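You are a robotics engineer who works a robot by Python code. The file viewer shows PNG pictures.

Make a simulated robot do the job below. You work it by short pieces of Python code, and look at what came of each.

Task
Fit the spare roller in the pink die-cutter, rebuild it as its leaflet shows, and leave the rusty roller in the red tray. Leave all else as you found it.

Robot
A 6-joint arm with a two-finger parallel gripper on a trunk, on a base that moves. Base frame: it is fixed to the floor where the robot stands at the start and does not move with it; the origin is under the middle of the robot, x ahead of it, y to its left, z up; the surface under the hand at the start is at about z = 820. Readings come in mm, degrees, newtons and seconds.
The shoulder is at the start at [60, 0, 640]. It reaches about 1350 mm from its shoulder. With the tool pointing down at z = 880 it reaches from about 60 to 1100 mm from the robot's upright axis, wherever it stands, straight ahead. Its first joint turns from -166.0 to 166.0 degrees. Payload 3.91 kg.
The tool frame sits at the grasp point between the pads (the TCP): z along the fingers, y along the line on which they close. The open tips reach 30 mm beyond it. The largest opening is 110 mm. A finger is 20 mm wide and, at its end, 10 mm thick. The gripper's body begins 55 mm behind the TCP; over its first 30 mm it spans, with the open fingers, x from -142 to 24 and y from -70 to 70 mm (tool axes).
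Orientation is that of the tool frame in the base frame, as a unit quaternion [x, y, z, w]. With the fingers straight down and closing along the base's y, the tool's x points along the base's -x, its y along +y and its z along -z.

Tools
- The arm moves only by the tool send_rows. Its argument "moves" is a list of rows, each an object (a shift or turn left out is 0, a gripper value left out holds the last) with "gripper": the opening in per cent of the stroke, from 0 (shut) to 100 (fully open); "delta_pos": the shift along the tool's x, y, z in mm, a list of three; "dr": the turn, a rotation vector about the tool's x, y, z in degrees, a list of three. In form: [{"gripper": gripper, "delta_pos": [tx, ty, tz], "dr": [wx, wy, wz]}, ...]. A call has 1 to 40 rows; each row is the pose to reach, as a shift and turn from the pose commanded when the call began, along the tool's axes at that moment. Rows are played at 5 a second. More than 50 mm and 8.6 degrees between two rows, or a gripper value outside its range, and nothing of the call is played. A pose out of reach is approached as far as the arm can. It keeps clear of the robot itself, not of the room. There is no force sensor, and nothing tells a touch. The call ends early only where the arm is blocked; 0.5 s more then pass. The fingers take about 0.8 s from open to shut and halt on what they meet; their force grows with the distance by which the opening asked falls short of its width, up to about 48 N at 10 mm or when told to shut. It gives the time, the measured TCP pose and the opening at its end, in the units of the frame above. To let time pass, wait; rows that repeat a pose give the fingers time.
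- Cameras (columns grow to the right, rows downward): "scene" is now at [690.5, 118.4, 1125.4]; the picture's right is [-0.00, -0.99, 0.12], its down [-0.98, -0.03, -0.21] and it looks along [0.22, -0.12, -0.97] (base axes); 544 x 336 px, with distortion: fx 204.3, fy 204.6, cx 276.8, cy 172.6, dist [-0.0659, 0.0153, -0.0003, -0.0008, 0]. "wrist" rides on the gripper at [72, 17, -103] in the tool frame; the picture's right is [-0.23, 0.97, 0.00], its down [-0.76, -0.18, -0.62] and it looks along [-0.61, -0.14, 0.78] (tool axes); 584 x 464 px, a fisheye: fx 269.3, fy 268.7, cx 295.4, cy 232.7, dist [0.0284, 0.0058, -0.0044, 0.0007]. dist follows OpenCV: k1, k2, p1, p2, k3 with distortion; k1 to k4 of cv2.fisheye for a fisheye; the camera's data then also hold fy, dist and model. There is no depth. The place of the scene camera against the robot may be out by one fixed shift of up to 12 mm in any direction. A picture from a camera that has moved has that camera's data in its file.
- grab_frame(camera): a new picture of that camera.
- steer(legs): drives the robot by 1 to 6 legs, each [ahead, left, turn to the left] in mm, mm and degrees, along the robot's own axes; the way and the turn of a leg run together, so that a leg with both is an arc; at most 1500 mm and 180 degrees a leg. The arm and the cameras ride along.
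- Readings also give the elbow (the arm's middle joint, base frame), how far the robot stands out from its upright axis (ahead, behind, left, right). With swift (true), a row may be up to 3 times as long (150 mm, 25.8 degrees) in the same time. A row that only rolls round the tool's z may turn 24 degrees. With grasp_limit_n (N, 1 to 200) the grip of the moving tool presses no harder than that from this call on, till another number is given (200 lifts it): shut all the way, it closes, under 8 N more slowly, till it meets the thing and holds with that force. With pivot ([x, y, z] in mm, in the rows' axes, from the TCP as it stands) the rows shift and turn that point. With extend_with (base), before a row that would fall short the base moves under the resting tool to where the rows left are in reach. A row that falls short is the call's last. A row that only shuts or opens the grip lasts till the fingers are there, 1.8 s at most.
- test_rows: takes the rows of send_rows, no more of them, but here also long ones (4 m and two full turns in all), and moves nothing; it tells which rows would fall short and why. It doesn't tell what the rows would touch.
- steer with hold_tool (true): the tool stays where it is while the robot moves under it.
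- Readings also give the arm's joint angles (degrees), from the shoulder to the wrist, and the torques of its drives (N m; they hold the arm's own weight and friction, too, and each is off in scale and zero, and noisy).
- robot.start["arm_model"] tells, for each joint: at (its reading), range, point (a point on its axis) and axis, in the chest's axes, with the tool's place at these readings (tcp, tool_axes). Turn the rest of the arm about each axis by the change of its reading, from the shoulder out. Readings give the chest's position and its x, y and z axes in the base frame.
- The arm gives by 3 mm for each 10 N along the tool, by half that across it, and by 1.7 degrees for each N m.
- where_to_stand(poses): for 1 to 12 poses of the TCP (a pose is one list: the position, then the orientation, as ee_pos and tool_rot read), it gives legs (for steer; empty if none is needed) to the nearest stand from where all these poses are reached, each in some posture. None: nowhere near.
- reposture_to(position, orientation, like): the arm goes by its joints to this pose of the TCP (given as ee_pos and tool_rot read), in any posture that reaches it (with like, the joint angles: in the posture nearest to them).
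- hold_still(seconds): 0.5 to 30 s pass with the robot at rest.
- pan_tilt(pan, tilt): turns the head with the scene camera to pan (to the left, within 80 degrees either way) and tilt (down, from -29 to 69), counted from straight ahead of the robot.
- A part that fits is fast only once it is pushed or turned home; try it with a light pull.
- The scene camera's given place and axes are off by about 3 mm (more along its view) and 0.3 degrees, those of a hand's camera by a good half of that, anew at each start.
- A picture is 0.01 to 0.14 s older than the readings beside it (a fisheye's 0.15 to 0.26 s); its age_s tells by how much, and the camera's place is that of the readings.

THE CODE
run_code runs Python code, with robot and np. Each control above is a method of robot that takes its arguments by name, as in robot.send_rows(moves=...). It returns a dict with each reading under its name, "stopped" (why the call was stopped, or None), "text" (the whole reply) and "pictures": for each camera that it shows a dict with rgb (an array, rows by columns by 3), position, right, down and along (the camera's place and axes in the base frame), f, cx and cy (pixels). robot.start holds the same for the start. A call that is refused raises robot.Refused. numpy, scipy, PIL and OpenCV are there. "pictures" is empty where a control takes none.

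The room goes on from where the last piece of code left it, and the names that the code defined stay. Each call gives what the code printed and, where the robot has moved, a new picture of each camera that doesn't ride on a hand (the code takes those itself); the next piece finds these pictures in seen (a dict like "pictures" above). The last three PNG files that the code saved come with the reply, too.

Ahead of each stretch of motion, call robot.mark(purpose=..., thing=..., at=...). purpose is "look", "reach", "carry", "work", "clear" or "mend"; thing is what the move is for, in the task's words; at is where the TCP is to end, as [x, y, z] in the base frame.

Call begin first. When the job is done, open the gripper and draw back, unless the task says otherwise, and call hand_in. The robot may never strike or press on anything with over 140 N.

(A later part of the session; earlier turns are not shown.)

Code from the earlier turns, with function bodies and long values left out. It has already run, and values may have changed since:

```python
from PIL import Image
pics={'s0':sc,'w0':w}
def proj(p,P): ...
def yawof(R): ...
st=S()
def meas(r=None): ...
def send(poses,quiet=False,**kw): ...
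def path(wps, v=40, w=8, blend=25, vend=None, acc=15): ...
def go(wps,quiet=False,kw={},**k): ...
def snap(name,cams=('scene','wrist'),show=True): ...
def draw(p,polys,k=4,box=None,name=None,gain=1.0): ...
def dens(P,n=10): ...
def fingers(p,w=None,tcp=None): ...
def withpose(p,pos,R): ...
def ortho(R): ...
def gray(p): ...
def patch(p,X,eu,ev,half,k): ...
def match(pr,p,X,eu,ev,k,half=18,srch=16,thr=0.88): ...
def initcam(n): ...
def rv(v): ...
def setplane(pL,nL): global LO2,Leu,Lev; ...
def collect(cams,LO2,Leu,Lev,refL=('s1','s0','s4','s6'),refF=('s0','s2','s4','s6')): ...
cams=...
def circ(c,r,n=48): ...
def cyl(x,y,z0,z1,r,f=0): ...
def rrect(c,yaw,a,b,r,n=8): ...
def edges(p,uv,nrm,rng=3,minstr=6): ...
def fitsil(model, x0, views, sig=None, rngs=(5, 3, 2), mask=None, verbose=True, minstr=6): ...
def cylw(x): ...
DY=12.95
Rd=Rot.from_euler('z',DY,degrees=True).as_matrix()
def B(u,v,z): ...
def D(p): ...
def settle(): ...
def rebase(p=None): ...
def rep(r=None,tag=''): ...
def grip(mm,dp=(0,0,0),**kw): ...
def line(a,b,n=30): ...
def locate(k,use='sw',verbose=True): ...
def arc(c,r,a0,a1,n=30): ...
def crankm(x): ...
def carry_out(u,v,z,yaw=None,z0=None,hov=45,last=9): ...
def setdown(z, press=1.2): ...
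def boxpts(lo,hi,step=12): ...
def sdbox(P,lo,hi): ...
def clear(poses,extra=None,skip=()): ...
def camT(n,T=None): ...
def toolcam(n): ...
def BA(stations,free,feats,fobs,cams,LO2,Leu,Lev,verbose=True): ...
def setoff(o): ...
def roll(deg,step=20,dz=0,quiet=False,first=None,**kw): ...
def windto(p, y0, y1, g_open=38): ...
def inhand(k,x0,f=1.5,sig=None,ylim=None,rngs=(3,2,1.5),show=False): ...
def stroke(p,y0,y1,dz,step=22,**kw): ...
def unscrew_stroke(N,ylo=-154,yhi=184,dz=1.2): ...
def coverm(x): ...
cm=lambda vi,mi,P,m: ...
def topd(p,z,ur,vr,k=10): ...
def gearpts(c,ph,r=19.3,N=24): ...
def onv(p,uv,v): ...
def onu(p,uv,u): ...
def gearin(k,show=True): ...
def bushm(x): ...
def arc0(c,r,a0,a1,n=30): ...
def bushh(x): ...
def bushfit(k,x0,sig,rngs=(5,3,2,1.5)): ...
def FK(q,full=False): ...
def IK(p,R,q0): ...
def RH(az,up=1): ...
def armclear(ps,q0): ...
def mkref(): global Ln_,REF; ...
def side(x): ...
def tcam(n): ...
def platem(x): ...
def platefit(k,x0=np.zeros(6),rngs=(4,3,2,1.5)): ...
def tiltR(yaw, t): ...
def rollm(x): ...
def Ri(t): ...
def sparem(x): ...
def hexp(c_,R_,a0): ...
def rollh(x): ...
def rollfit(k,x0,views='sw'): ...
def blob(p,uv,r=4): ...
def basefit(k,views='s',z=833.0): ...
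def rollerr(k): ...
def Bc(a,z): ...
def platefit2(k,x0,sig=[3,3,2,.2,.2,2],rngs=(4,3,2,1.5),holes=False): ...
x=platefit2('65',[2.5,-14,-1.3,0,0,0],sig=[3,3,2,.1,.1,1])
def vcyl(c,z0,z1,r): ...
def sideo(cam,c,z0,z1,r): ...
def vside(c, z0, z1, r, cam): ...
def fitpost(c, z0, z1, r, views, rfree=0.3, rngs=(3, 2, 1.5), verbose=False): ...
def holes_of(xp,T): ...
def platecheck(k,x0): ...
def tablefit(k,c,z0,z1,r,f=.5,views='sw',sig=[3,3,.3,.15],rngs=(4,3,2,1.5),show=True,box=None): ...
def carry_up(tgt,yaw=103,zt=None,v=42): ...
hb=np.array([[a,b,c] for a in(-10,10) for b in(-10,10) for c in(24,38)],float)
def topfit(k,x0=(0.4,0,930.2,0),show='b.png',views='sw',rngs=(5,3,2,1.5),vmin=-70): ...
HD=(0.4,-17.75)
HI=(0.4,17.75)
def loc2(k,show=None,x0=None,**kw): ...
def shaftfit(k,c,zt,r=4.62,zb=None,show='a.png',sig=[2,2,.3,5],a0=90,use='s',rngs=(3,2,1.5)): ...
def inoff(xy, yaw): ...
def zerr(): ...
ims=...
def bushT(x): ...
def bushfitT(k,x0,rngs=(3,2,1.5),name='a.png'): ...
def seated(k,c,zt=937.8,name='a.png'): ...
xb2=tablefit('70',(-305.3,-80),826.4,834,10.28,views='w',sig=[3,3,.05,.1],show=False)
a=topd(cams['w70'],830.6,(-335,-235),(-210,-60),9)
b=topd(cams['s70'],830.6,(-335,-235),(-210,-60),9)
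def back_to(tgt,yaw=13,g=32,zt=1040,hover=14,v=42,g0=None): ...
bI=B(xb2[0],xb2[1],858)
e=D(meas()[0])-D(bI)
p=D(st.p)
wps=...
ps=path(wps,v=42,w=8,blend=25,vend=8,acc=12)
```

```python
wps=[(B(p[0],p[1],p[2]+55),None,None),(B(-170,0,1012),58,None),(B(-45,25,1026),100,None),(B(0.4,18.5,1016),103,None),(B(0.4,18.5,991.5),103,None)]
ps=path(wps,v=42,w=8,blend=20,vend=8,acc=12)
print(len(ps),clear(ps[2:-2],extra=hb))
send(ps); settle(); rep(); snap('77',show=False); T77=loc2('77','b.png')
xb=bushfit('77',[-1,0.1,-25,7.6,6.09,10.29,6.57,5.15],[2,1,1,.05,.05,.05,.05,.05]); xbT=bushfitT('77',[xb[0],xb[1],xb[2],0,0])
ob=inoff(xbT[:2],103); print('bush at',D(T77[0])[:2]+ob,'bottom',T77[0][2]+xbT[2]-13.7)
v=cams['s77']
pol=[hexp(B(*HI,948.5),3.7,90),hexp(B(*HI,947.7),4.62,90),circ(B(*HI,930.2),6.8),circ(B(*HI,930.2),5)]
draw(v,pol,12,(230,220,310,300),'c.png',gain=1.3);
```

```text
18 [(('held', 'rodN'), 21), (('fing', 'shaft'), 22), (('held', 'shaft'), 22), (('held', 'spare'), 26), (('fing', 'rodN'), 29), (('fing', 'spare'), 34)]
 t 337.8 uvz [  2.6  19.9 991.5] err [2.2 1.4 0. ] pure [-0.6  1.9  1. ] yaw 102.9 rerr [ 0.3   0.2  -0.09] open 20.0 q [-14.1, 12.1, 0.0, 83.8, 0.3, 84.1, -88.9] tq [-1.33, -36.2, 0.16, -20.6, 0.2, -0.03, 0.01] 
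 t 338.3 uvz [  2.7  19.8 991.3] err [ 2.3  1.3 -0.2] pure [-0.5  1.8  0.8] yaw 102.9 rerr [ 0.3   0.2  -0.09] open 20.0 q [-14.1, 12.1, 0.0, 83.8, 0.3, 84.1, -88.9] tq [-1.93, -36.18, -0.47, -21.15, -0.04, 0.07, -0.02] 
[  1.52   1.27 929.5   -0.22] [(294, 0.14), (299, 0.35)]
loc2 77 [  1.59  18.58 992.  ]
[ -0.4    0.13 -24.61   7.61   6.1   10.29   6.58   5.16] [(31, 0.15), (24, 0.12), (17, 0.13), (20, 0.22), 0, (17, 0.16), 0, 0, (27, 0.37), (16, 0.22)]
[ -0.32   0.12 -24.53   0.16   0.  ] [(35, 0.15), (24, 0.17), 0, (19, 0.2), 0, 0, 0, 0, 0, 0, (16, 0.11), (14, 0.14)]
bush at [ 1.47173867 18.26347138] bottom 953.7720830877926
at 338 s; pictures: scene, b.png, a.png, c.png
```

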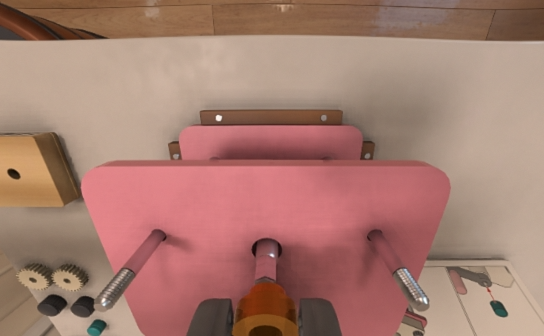

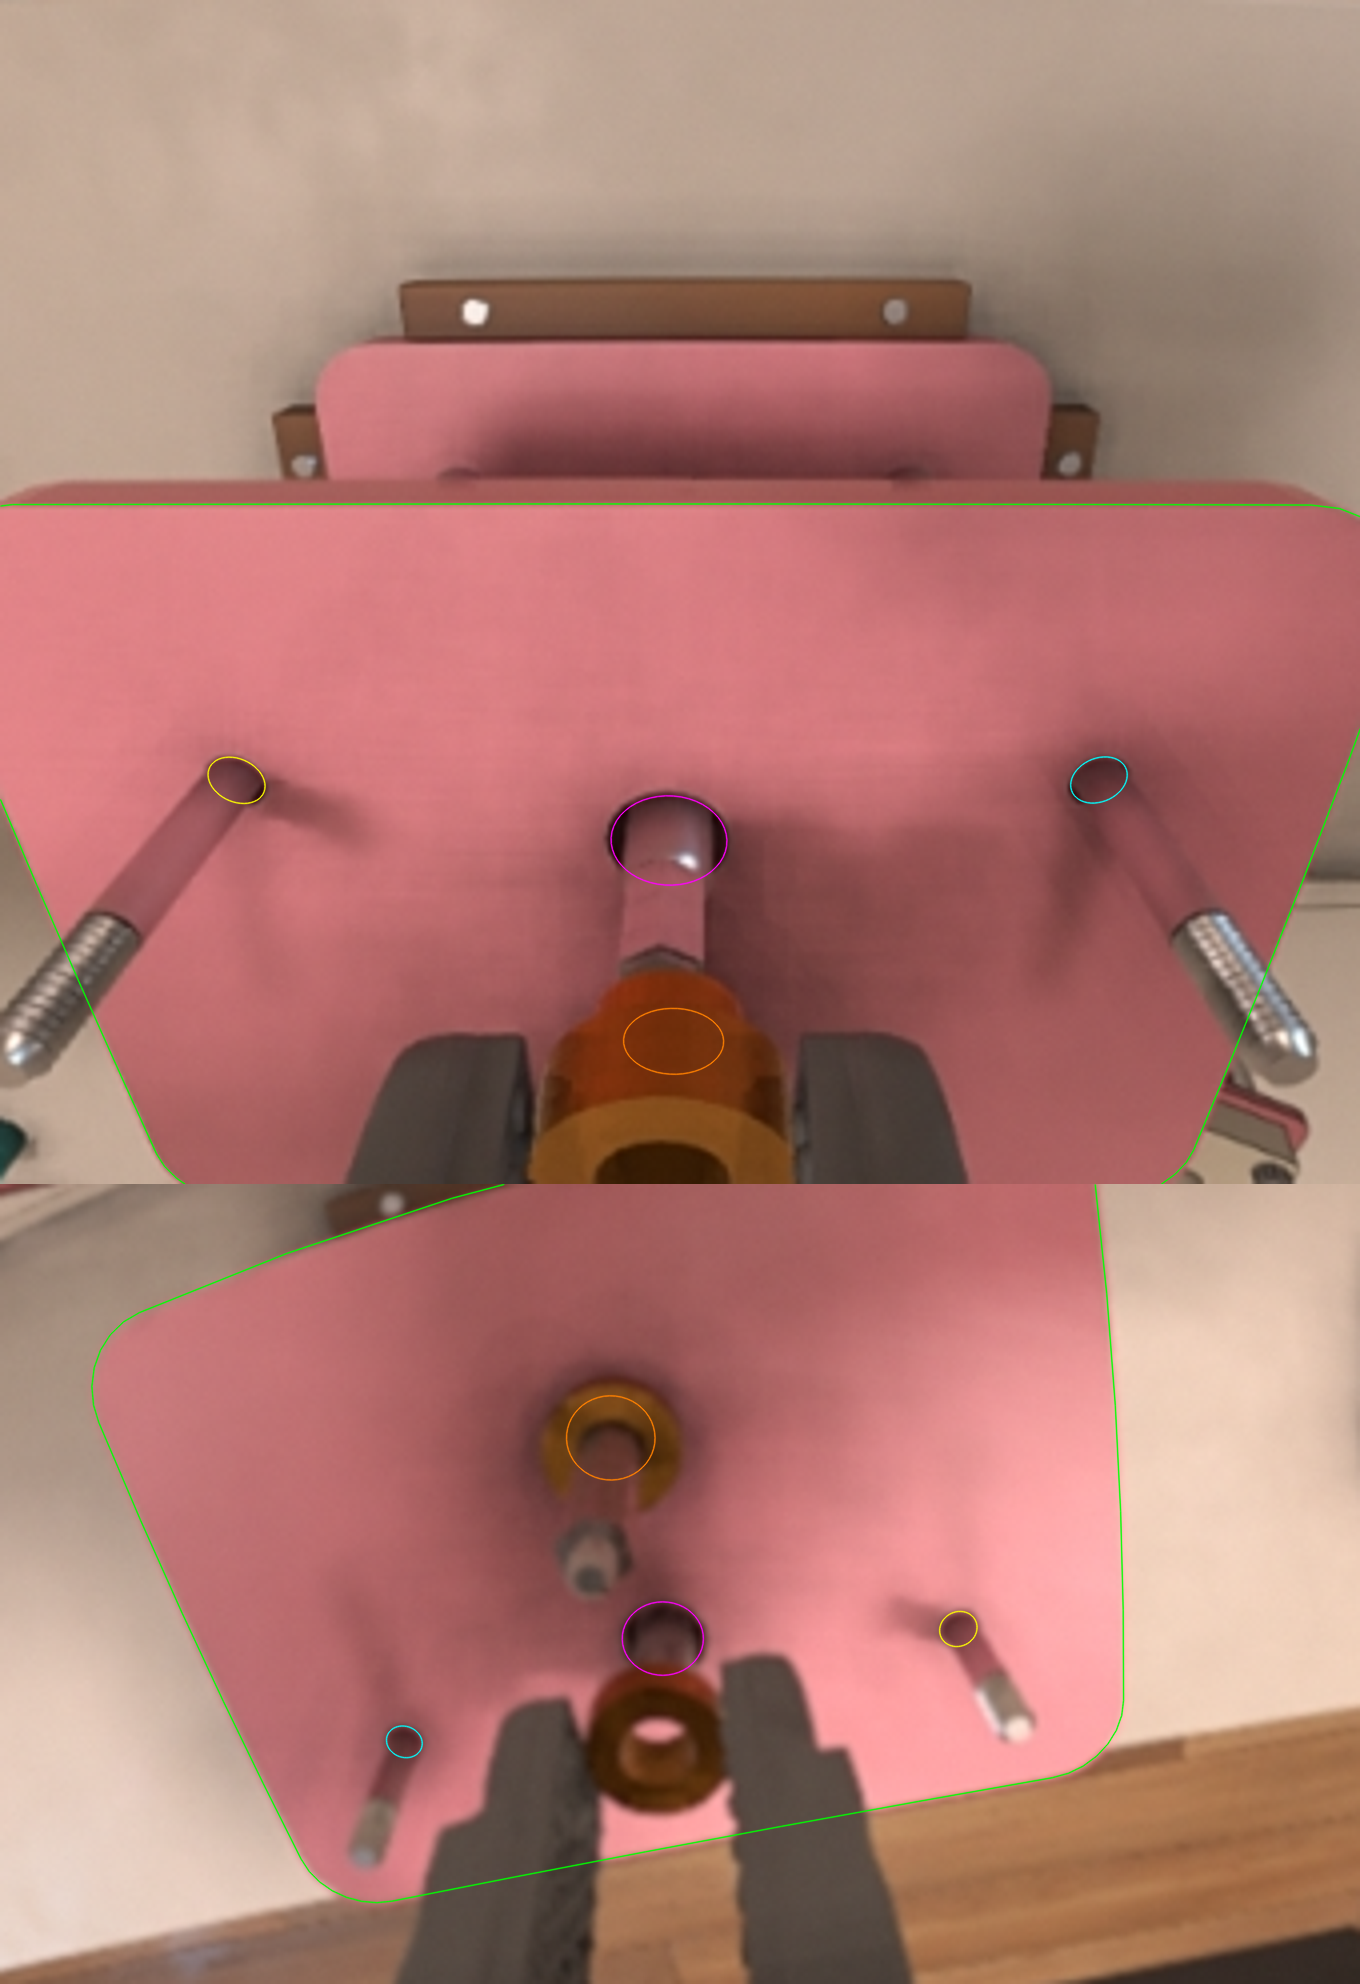

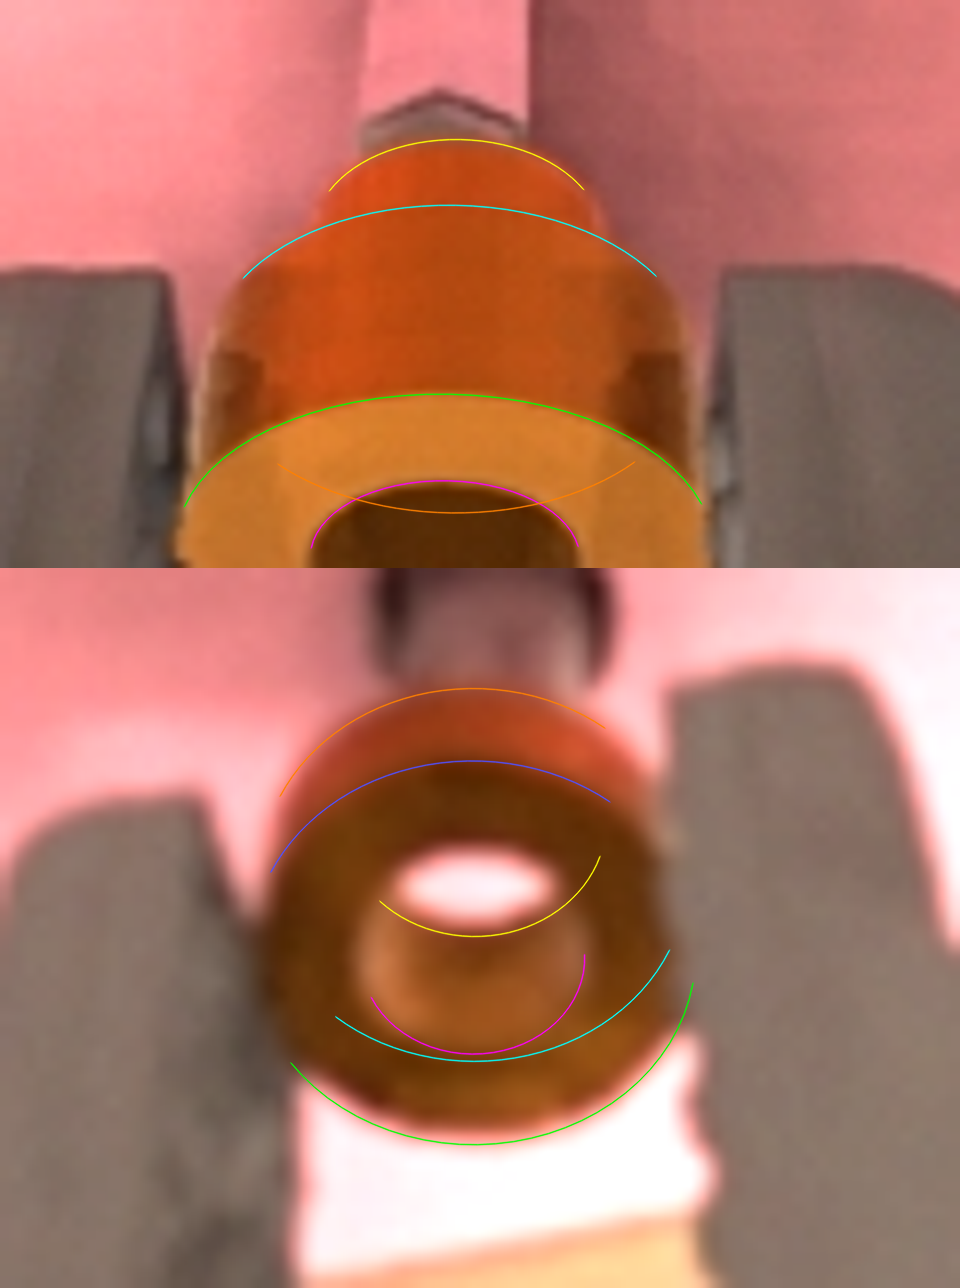

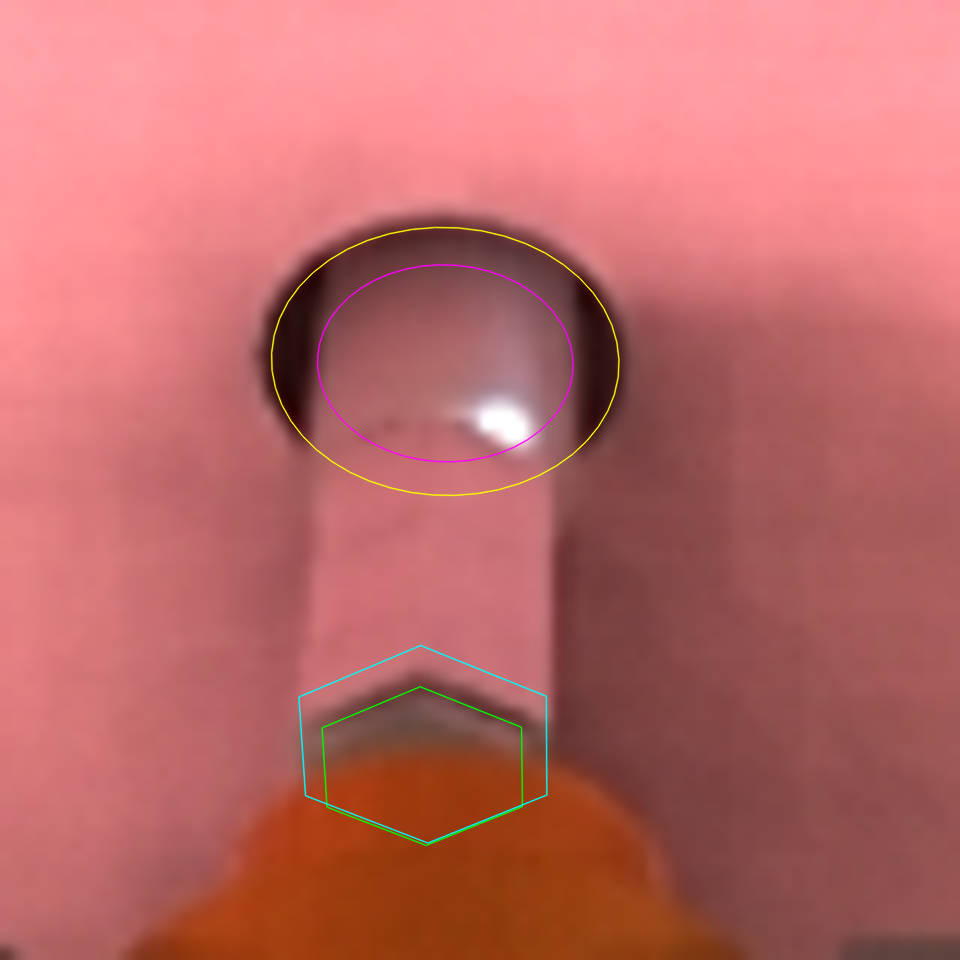

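```python
def hexm(x):
    c=B(x[0],x[1],x[2]); r=x[4]
    return [(hexp(c,r,x[3]),'curve')]
ks=['71','72','73','74','75','76']
x=fitsil(hexm,[0.4,17.7,948.3,90,4.62],[cams['s'+k] for k in ks]+[cams['w64']][:0],sig=[2,2,2,5,.3],rngs=(2.5,2,1.5),minstr=3)
XI=x
ims=[]
for k in ks+['77']:
    v=cams['s'+k]; uv=proj(v,B(*x[:3])); ims.append(draw(v,[hexm(x)[0][0]],8,(int(uv[0]-25),int(uv[1]-25),int(uv[0]+25),int(uv[1]+25)),gain=1.3))
Image.fromarray(np.vstack([np.hstack(ims[:4]),np.hstack(ims[3:])])).save('a.png')
```

```text
Traceback (most recent call last):
  File "code121", line 5, in <module>
    x=fitsil(hexm,[0.4,17.7,948.3,90,4.62],[cams['s'+k] for k in ks]+[cams['w64']][:0],sig=[2,2,2,5,.3],rngs=(2.5,2,1.5),minstr=3)
                                                                      ~~~~^^^^^^^
KeyError: 'w64'
at 338 s; pictures: none, as the robot has not moved
```

```python
x=fitsil(hexm,[0.4,17.7,948.3,90,4.62],[cams['s'+k] for k in ks],sig=[2,2,2,5,.3],rngs=(2.5,2,1.5),minstr=3)
XI=x
ims=[]
for k in ks+['77']:
    v=cams['s'+k]; uv=proj(v,B(*x[:3])); ims.append(draw(v,[hexm(x)[0][0]],8,(int(uv[0]-25),int(uv[1]-25),int(uv[0]+25),int(uv[1]+25)),gain=1.3))
Image.fromarray(np.vstack([np.hstack(ims[:4]),np.hstack(ims[3:])])).save('a.png')
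```

```text
[  0.36  17.5  948.2   89.45   4.79] [(24, 0.31), (29, 0.17), (20, 0.6), (22, 0.2), (59, 0.43), (57, 0.48)]
at 338 s; pictures: a.png
```

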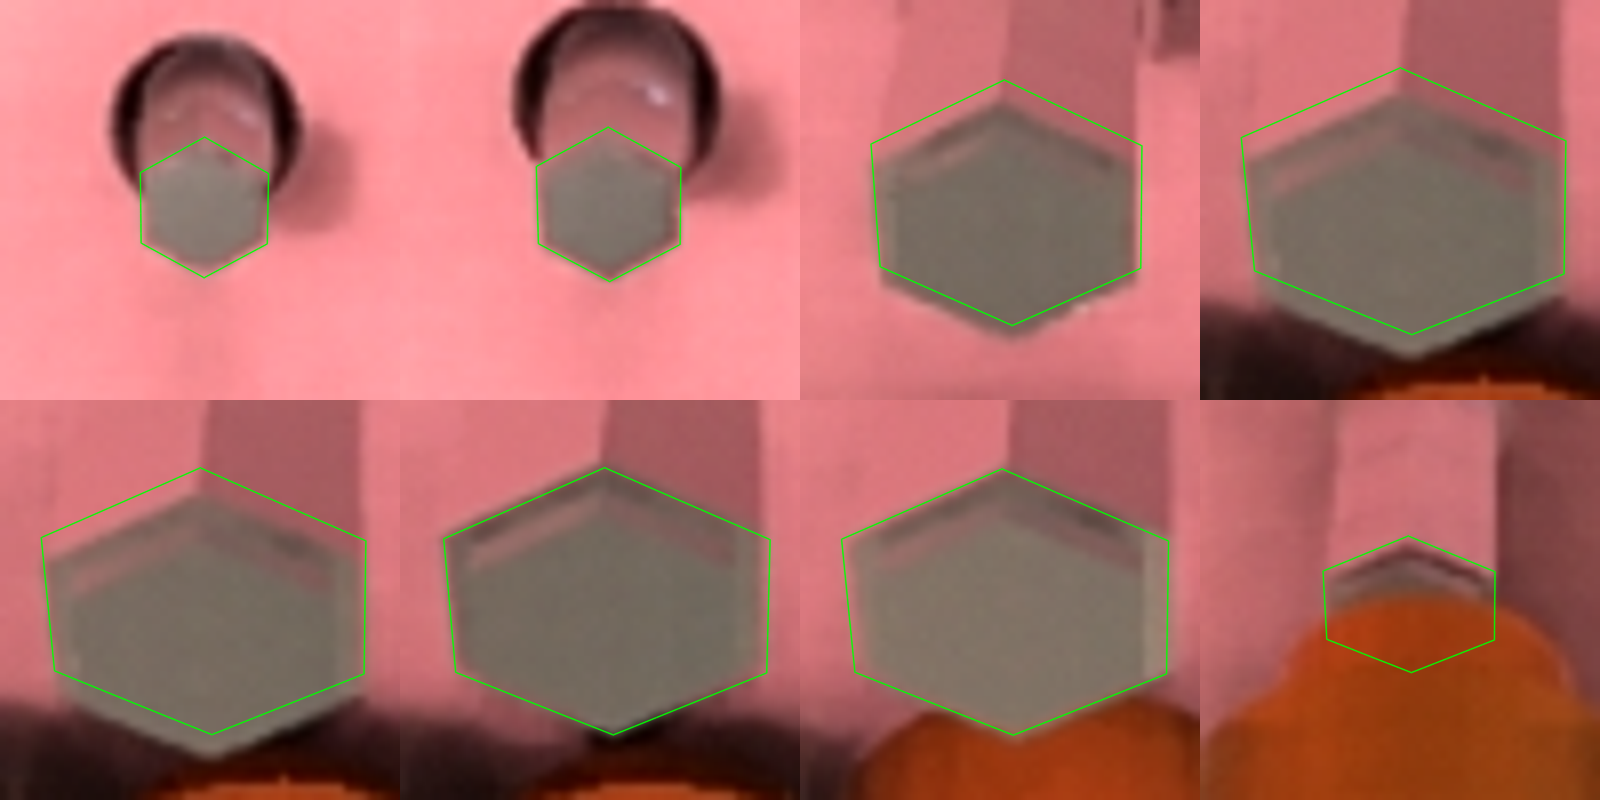

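```python
robot.mark(purpose='work',thing='brass bush',at=list(B(0.5,18.1,962)))
rebase(T77[0]); dzr=T77[0][2]-pics['s77']['tcp'][0][2]
p=st.p+Rd@np.array([-0.95,-0.9,0])
send([(p+[0,0,-z],st.R,0) for z in(1.5,3.5,5.5,7.5,10)])
print(zerr()+dzr)
if zerr()+dzr<2.2:
    t=np.array([0.4,17.9])-ob
    go([(B(*t,930.2+38.25+2.0),None,None)],v=4,acc=4)
settle(); rep(); snap('78',show=False); T78=loc2('78','b.png')
xbT=bushfitT('78',xbT); print('bush at',D(T78[0])[:2]+ob,'bottom',T78[0][2]+xbT[2]-13.7)
```

```text
t 339.7 uvz [  0.3  17.6 983.5] err [-0.4 -0.   1.5] pure [-2.   0.5  3. ] yaw 102.9 rerr [ 0.3   0.2  -0.09] open 20.0 q [-14.0, 11.9, 0.0, 84.9, 0.3, 83.2, -89.1] tq [-1.36, -35.75, -0.68, -20.72, -0.1, 0.01, -0.04] 
2.2000000000000455
 t 340.2 uvz [  0.2  17.7 983.5] err [-0.5 -0.   1.5] pure [-2.1  0.6  3. ] yaw 102.9 rerr [ 0.3   0.2  -0.09] open 20.0 q [-14.0, 11.9, 0.0, 84.9, 0.3, 83.2, -89.1] tq [-1.29, -36.25, -0.11, -21.17, 0.0, 0.03, 0.05] 
[  0.53   0.79 930.2   -0.23] [(311, 0.15), (311, 0.43)]
loc2 78 [  0.03  16.88 983.5 ]
[ -0.5    0.16 -24.59   0.48   0.06] [(33, 0.14), (17, 0.15), 0, (19, 0.14), 0, 0, 0, 0, 0, 0, (16, 0.17), (15, 0.28)]
bush at [-0.08826133 16.56347138] bottom 945.2089751419419
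at 340 s; pictures: scene, b.png, a.png
```

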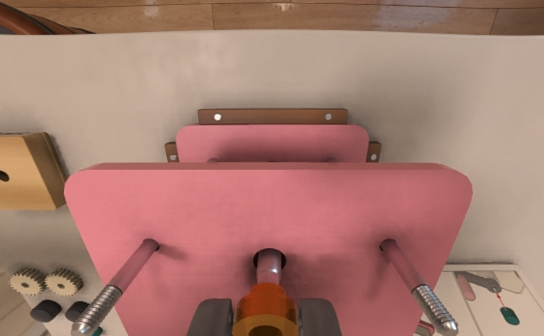

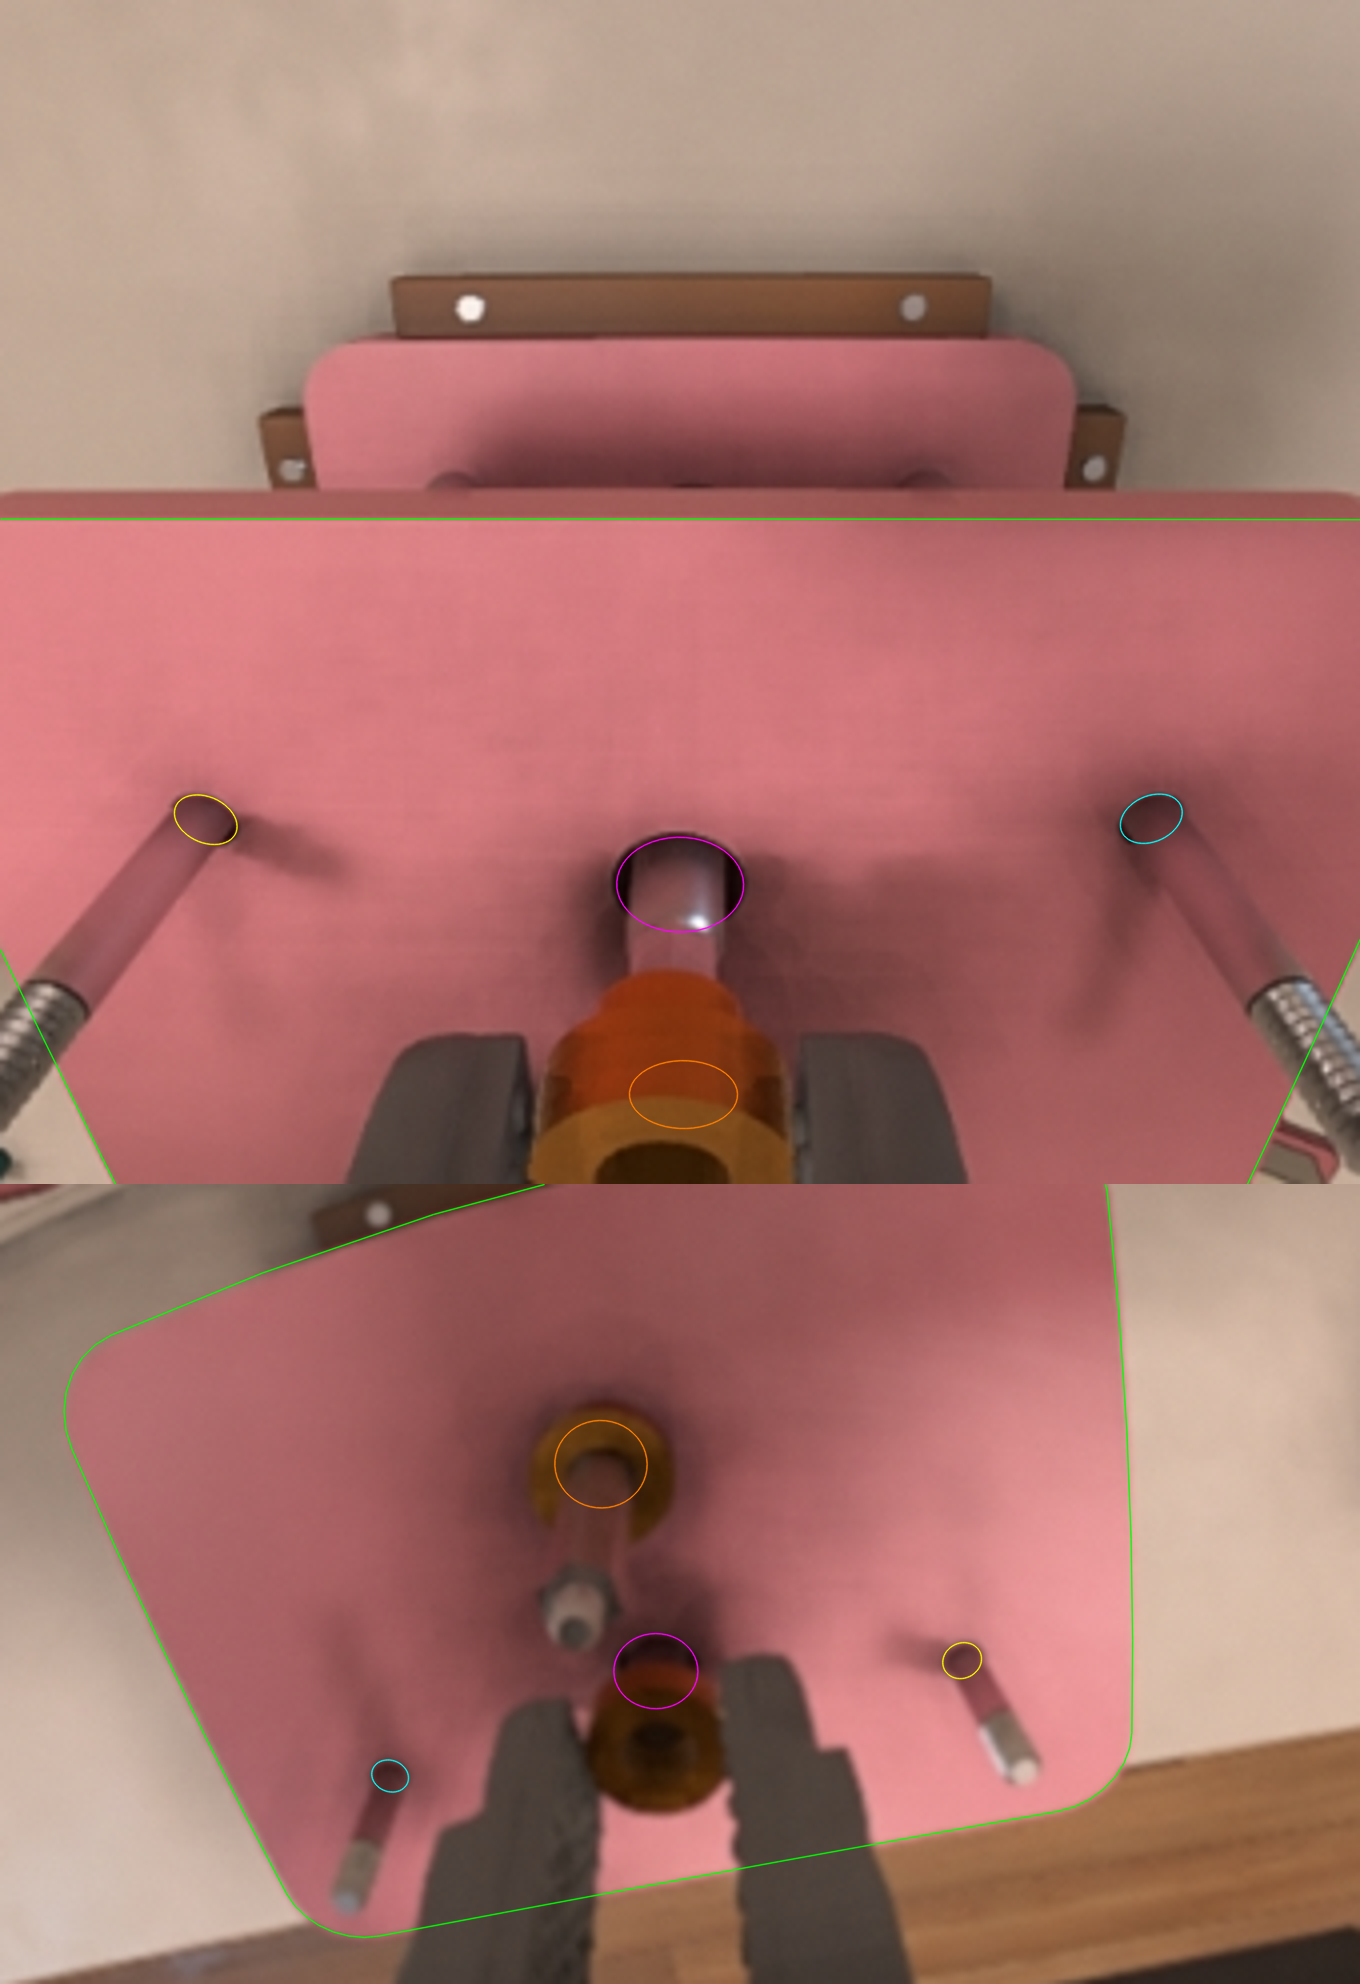

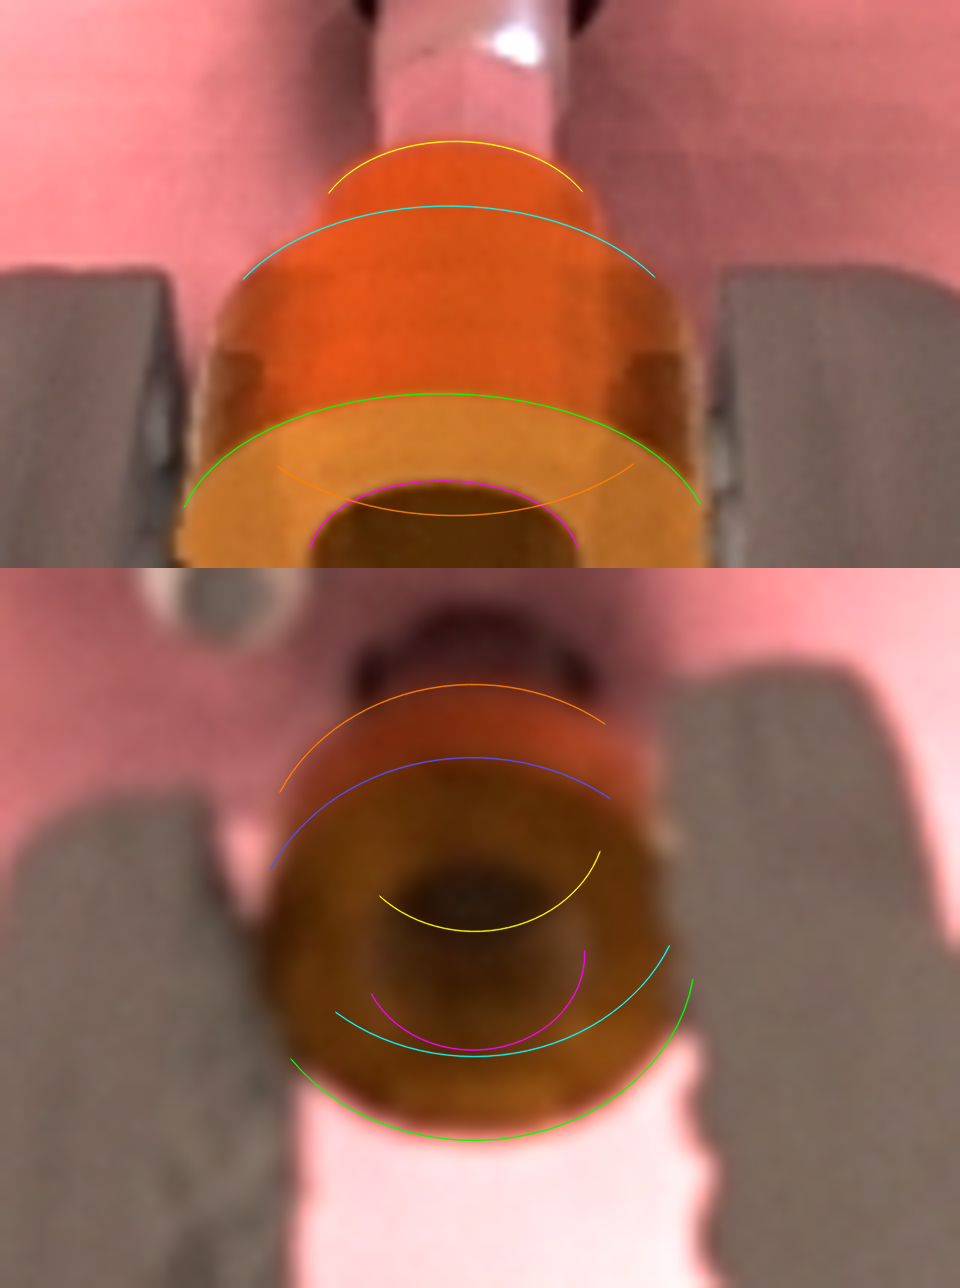

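```python
rebase(T78[0]); dzr=T78[0][2]-pics['s78']['tcp'][0][2]
p=st.p+Rd@np.array([0.5,1.3,0])
send([(p+[0,0,-z],st.R,0) for z in(2,5,8,11,13.5,15.5)])
settle(); rep(); snap('79',show=False); T79=loc2('79','b.png')
xbT=bushfitT('79',xbT); print('bush at',D(T79[0])[:2]+inoff(xbT[:2],103),'bottom',T79[0][2]+xbT[2]-13.7)
```

```text
t 341.9 uvz [  0.   18.3 965.7] err [-0.5  0.1 -2.3] pure [-2.7 -0.1  0.7] yaw 102.9 rerr [ 0.39  0.13 -0.09] open 20.0 q [-14.1, 12.0, 0.0, 86.6, 0.3, 81.3, -89.0] tq [-0.5, -36.42, -0.68, -20.63, -0.09, 0.17, 0.0] 
 t 342.4 uvz [  0.   18.3 965.7] err [-0.5  0.1 -2.3] pure [-2.7 -0.1  0.7] yaw 102.9 rerr [ 0.39  0.13 -0.09] open 20.0 q [-14.1, 12.0, 0.0, 86.6, 0.3, 81.4, -89.0] tq [-1.48, -35.89, 0.15, -21.41, -0.14, 0.24, 0.04] 
[  0.21   0.46 929.43  -0.16] [(294, 0.18), (329, 0.25)]
loc2 79 [  0.19  17.85 966.47]
[ -0.4    0.15 -24.62  -0.12   0.09] [(36, 0.16), (28, 0.11), 0, (19, 0.17), 0, 0, 0, 0, 0, 0, (14, 0.18), (14, 0.2)]
bush at [ 0.03927534 17.45463491] bottom 928.1441110701247
at 342 s; pictures: scene, b.png, a.png
```

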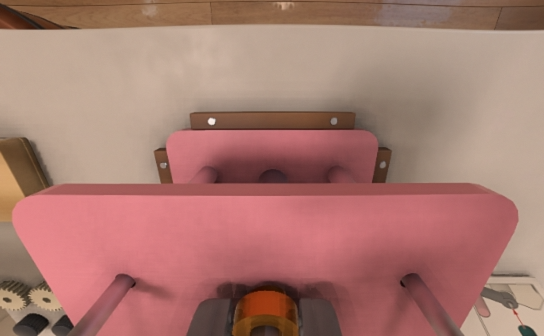

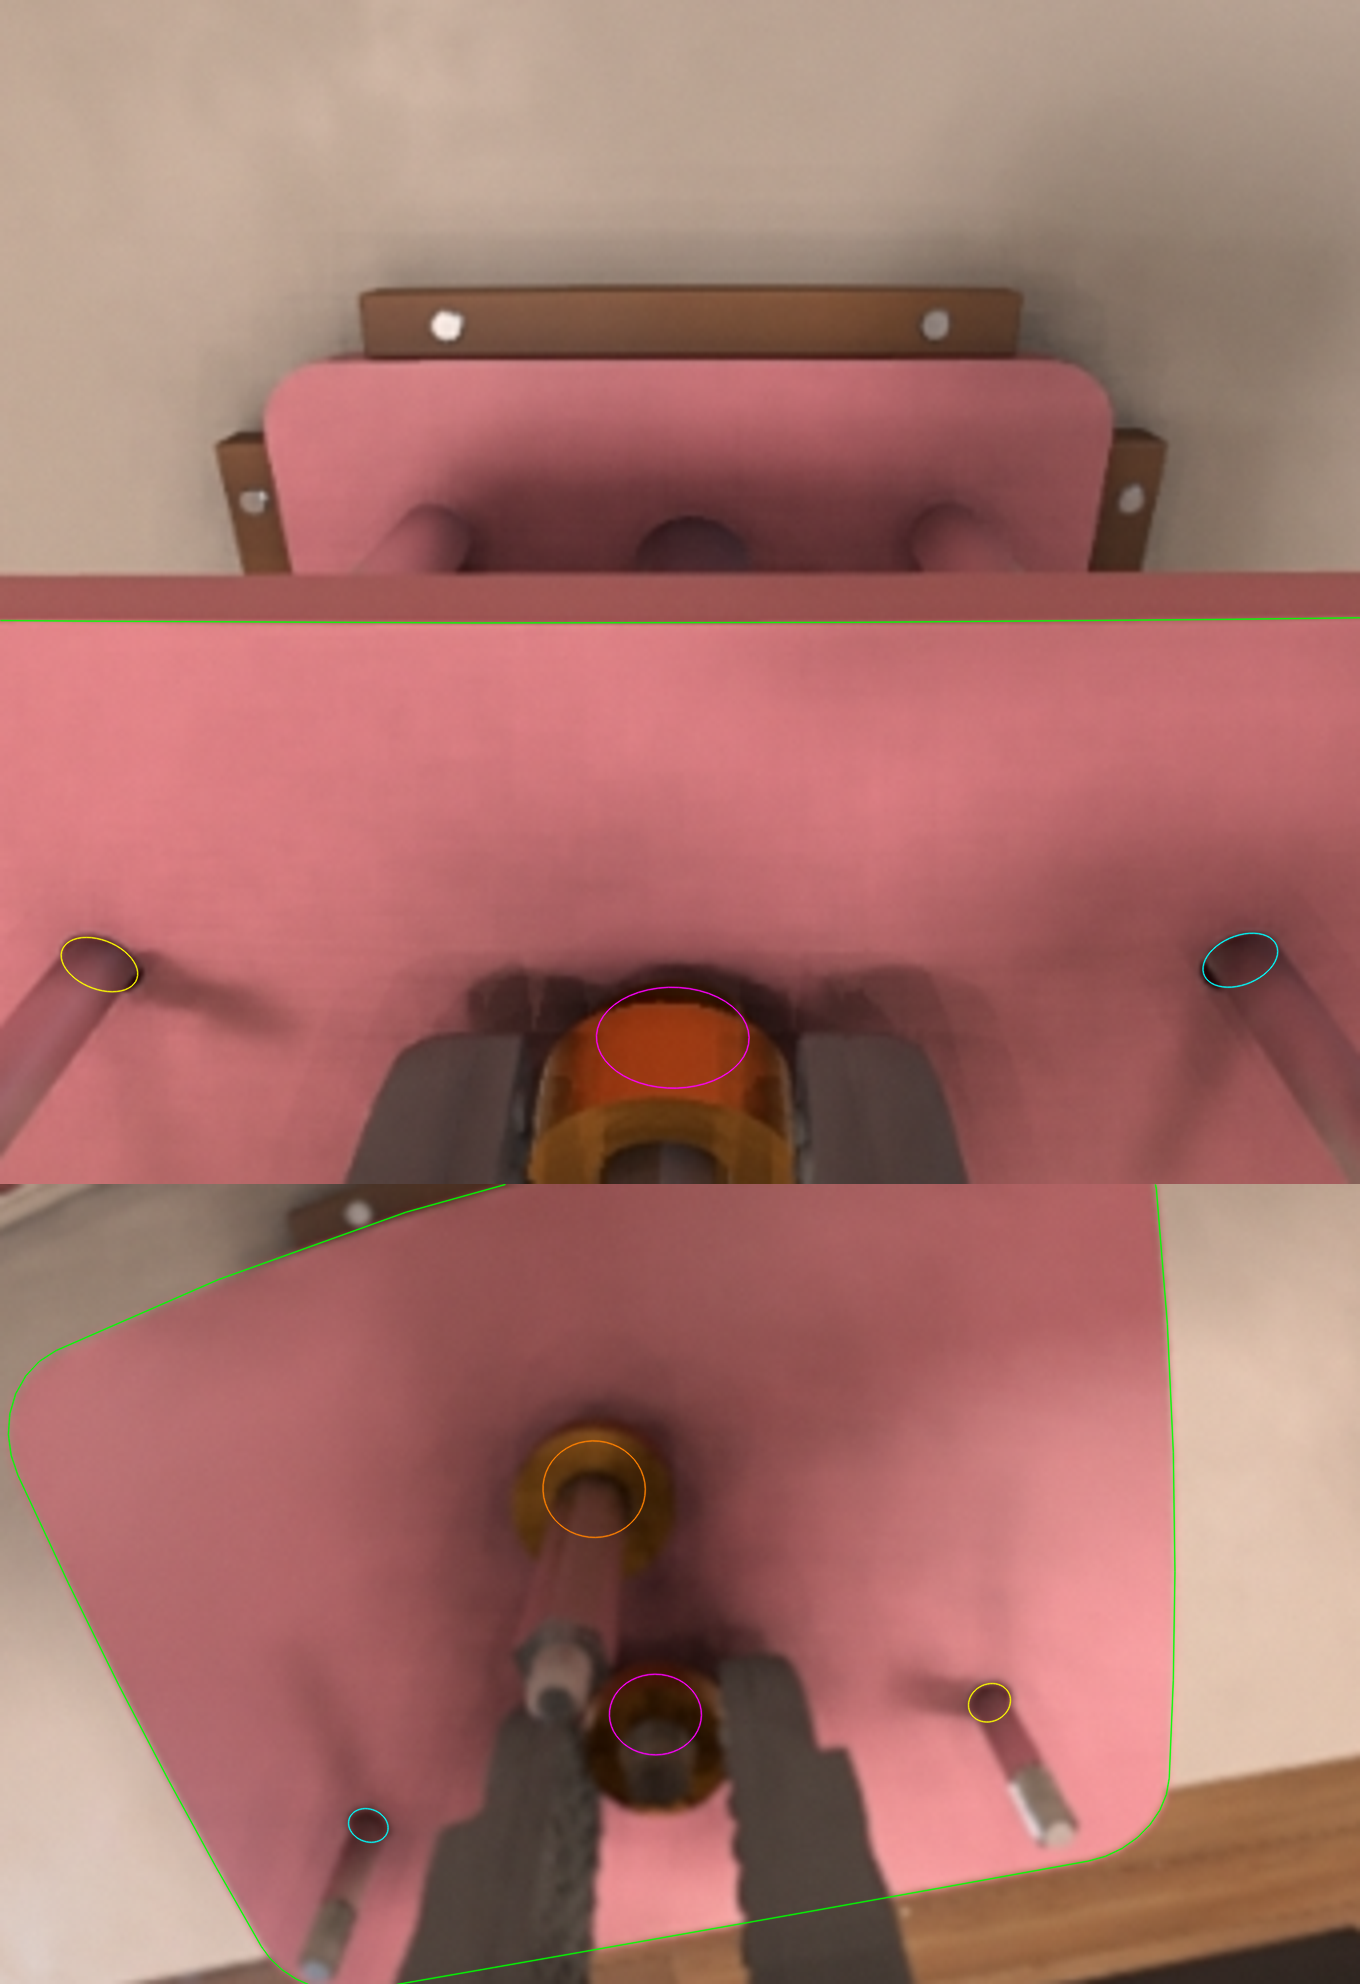

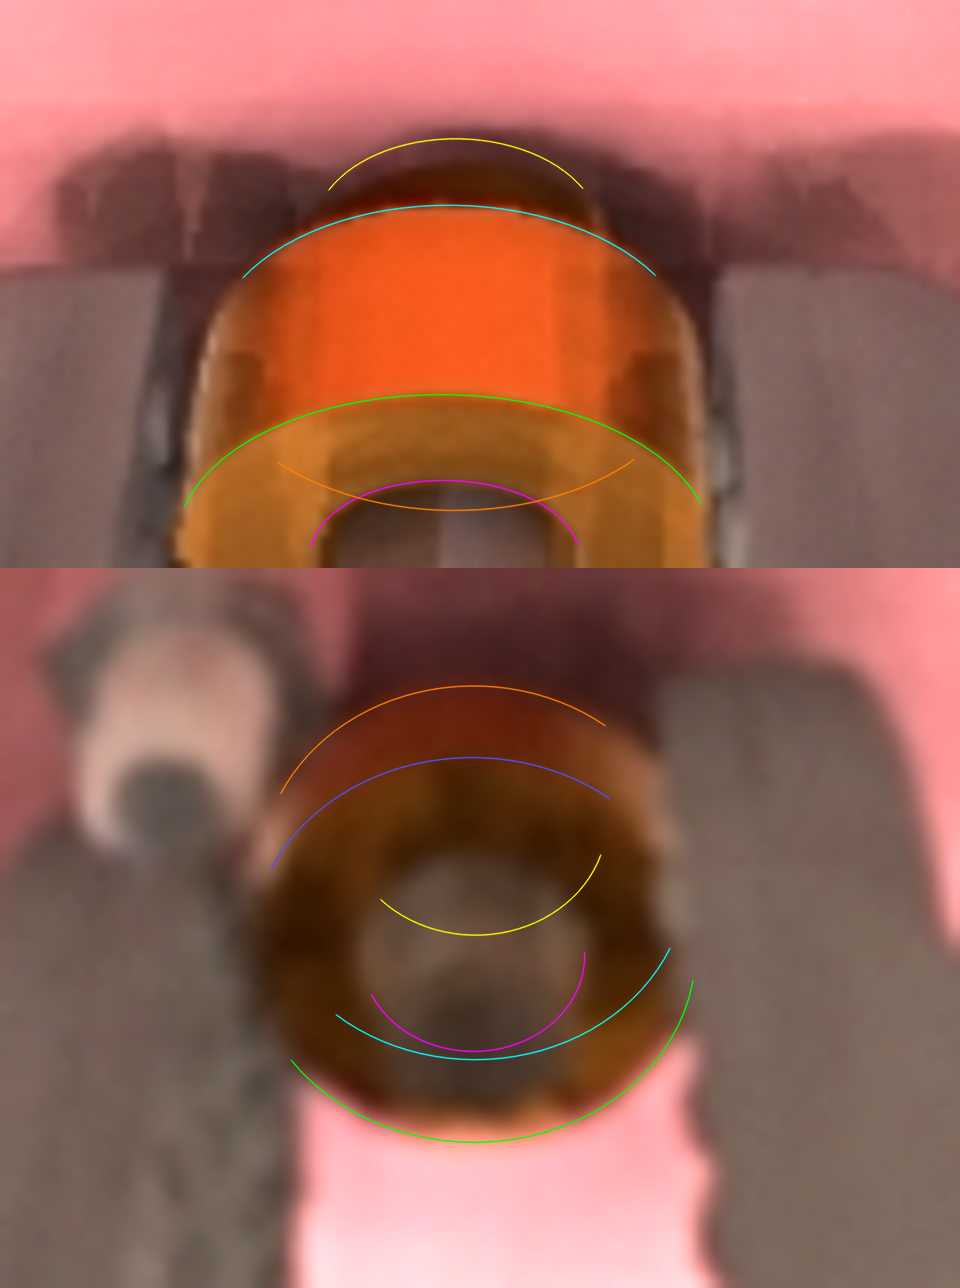

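```python
rebase(T79[0]); dzr=T79[0][2]-pics['s79']['tcp'][0][2]
p=st.p+Rd@np.array([0.2,0.2,0])
send([(p+[0,0,-z],st.R,0) for z in(2,3.8,5.2)])
print(meas()[0][2]+dzr)
robot.mark(purpose='clear',thing='brass bush',at=list(B(0.4,18,1040)))
grip(30,dp=(0,0,1.2))
snap('80',show=False); T80=loc2('80',None); seated('80',HI)
```

```text
t 343.3 uvz [  1.7  19.3 962.8] err [1.3 1.2 1.5] pure [-1.3  0.7  3. ] yaw 102.9 rerr [ 0.3   0.2  -0.09] open 20.0 q [-14.2, 12.2, 0.0, 86.7, 0.3, 81.1, -88.9] tq [-0.03, -35.24, -0.01, -19.57, -0.12, -0.21, -0.03] 
963.5666863322635
 t 344.1 uvz [  0.9  20.  962.6] err [0.5 2.  0.1] pure [-2.   1.5  1.6] yaw 102.9 rerr [ 0.3   0.2  -0.09] open 30.0 q [-14.2, 12.2, 0.0, 86.6, 0.3, 81.2, -88.9] tq [-1.35, -36.26, 0.03, -20.96, 0.03, 0.06, 0.04] 
[ -0.     1.3  929.88  -0.28] [(291, 0.15), (344, 0.27)]
loc2 80 [  1.32  18.76 962.92]
at 344 s; pictures: scene, a.png
```

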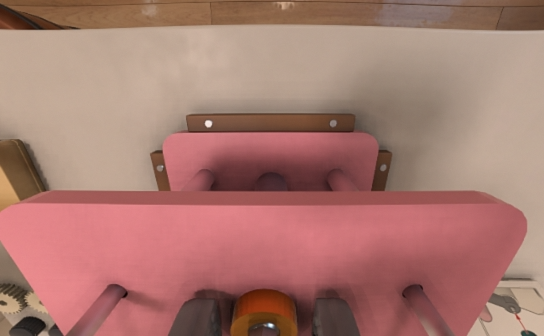

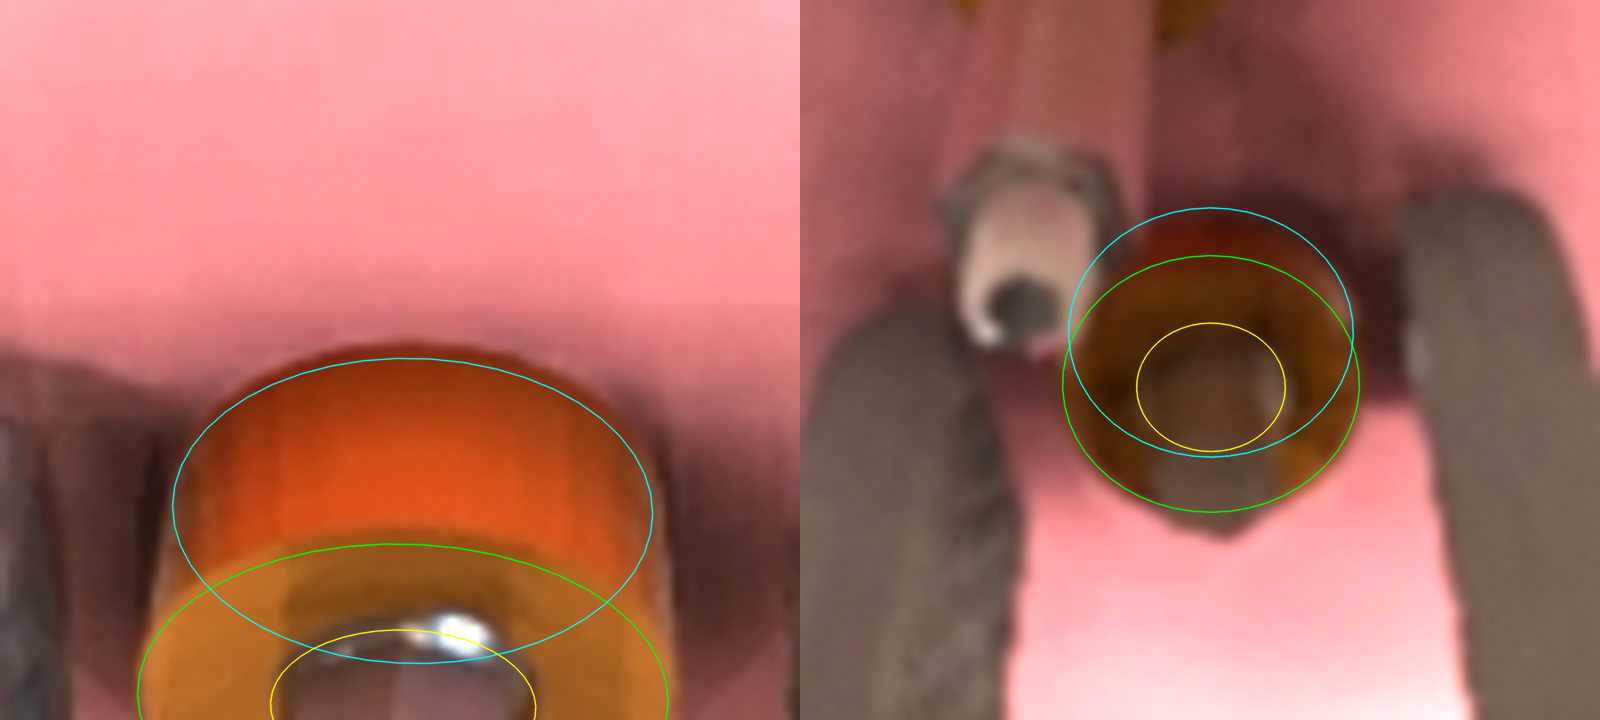

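```python
setoff((-3.8,0.8,0.5))
gD=B(-261.3,-129.6,851.6)
p=D(st.p)
wps=[(B(p[0],p[1]+1,1022),None,None),(B(-170,-10,1015),58,46),(B(-263,-120,930),13,46),(gD+[0,0,45],13,46),(gD+[0,0,14],13,46)]
ps=path(wps,v=42,w=8,blend=22,vend=10,acc=14)
print(len(ps),clear(ps[2:]),armclear(ps,st.r['joint angles']))
robot.mark(purpose='reach',thing='gear',at=list(gD))
send(ps); settle(); rep(); snap('81',show=False)
for c in 'sw': cams[c+'81']=camT(c+'81')
def gearfit(views,x0,name='a.png',frame=None,rngs=(4,3,2,1.5),sig=[3,3,1.5,10,.2]):
    # hex bore on the gear's top face
    def mdl(x):
        c=(B(x[0],x[1],x[2]) if frame is None else np.array(x[:3]))
        return [(dens(arc(c,x[4],x[3]-(0 if frame is None else DY),x[3]+360-(0 if frame is None else DY),7),8),'curve')]
    x=fitsil(mdl,x0,views,sig=sig,rngs=rngs,minstr=4)
    c=(B(x[0],x[1],x[2]) if frame is None else np.array(x[:3])); ims=[]
    for v in views:
        uv=proj(v,c); H=v['rgb'].shape[0]; y0=int(min(uv[1]-50,H-100)); ims.append(draw(v,[mdl(x)[0][0],circ(c,19.3)],7,(int(uv[0]-60),y0,int(uv[0]+60),y0+100),gain=1.3))
    Image.fromarray(np.hstack(ims)).save(name); return x
xg=gearfit([cams['s81'],cams['w81']],[-261.3,-129.6,830.4,0,4.85])
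```

```text
17 [(('fing', 'table'), 15), (('head', 'leaf'), 19), (('fing', 'shaft'), 19), (('fing', 'rodN'), 27), (('fing', 'spare'), 42), (('fing', 'rodF'), 46)] ({}, array([-14., -11.,   0.,  83.,  -0.,  68., -89.]), array([  3.,  12.,   0., 121.,   0.,  86., -15.]))
 t 348.7 uvz [-260.9 -130.1  867. ] err [ 0.4 -0.5  1.4] pure [-3.4  0.3  1.9] yaw 13.0 rerr [ 0.1   0.13 -0.03] open 46.1 q [3.2, -9.2, 0.0, 120.9, 0.2, 68.3, -16.3] tq [-1.82, -13.87, -0.04, -20.67, -0.13, -0.06, 0.15] 
 t 349.2 uvz [-260.9 -130.2  867.1] err [ 0.4 -0.6  1.5] pure [-3.4  0.2  2. ] yaw 13.0 rerr [ 0.21  0.14 -0.03] open 46.1 q [3.2, -9.2, 0.0, 120.9, 0.3, 68.3, -16.3] tq [-1.48, -14.25, -0.48, -20.62, -0.06, -0.08, 0.0] 
[-260.54 -131.08  830.39    0.26    4.79] [(33, 0.08), (23, 0.15)]
at 349 s; pictures: scene, a.png
```

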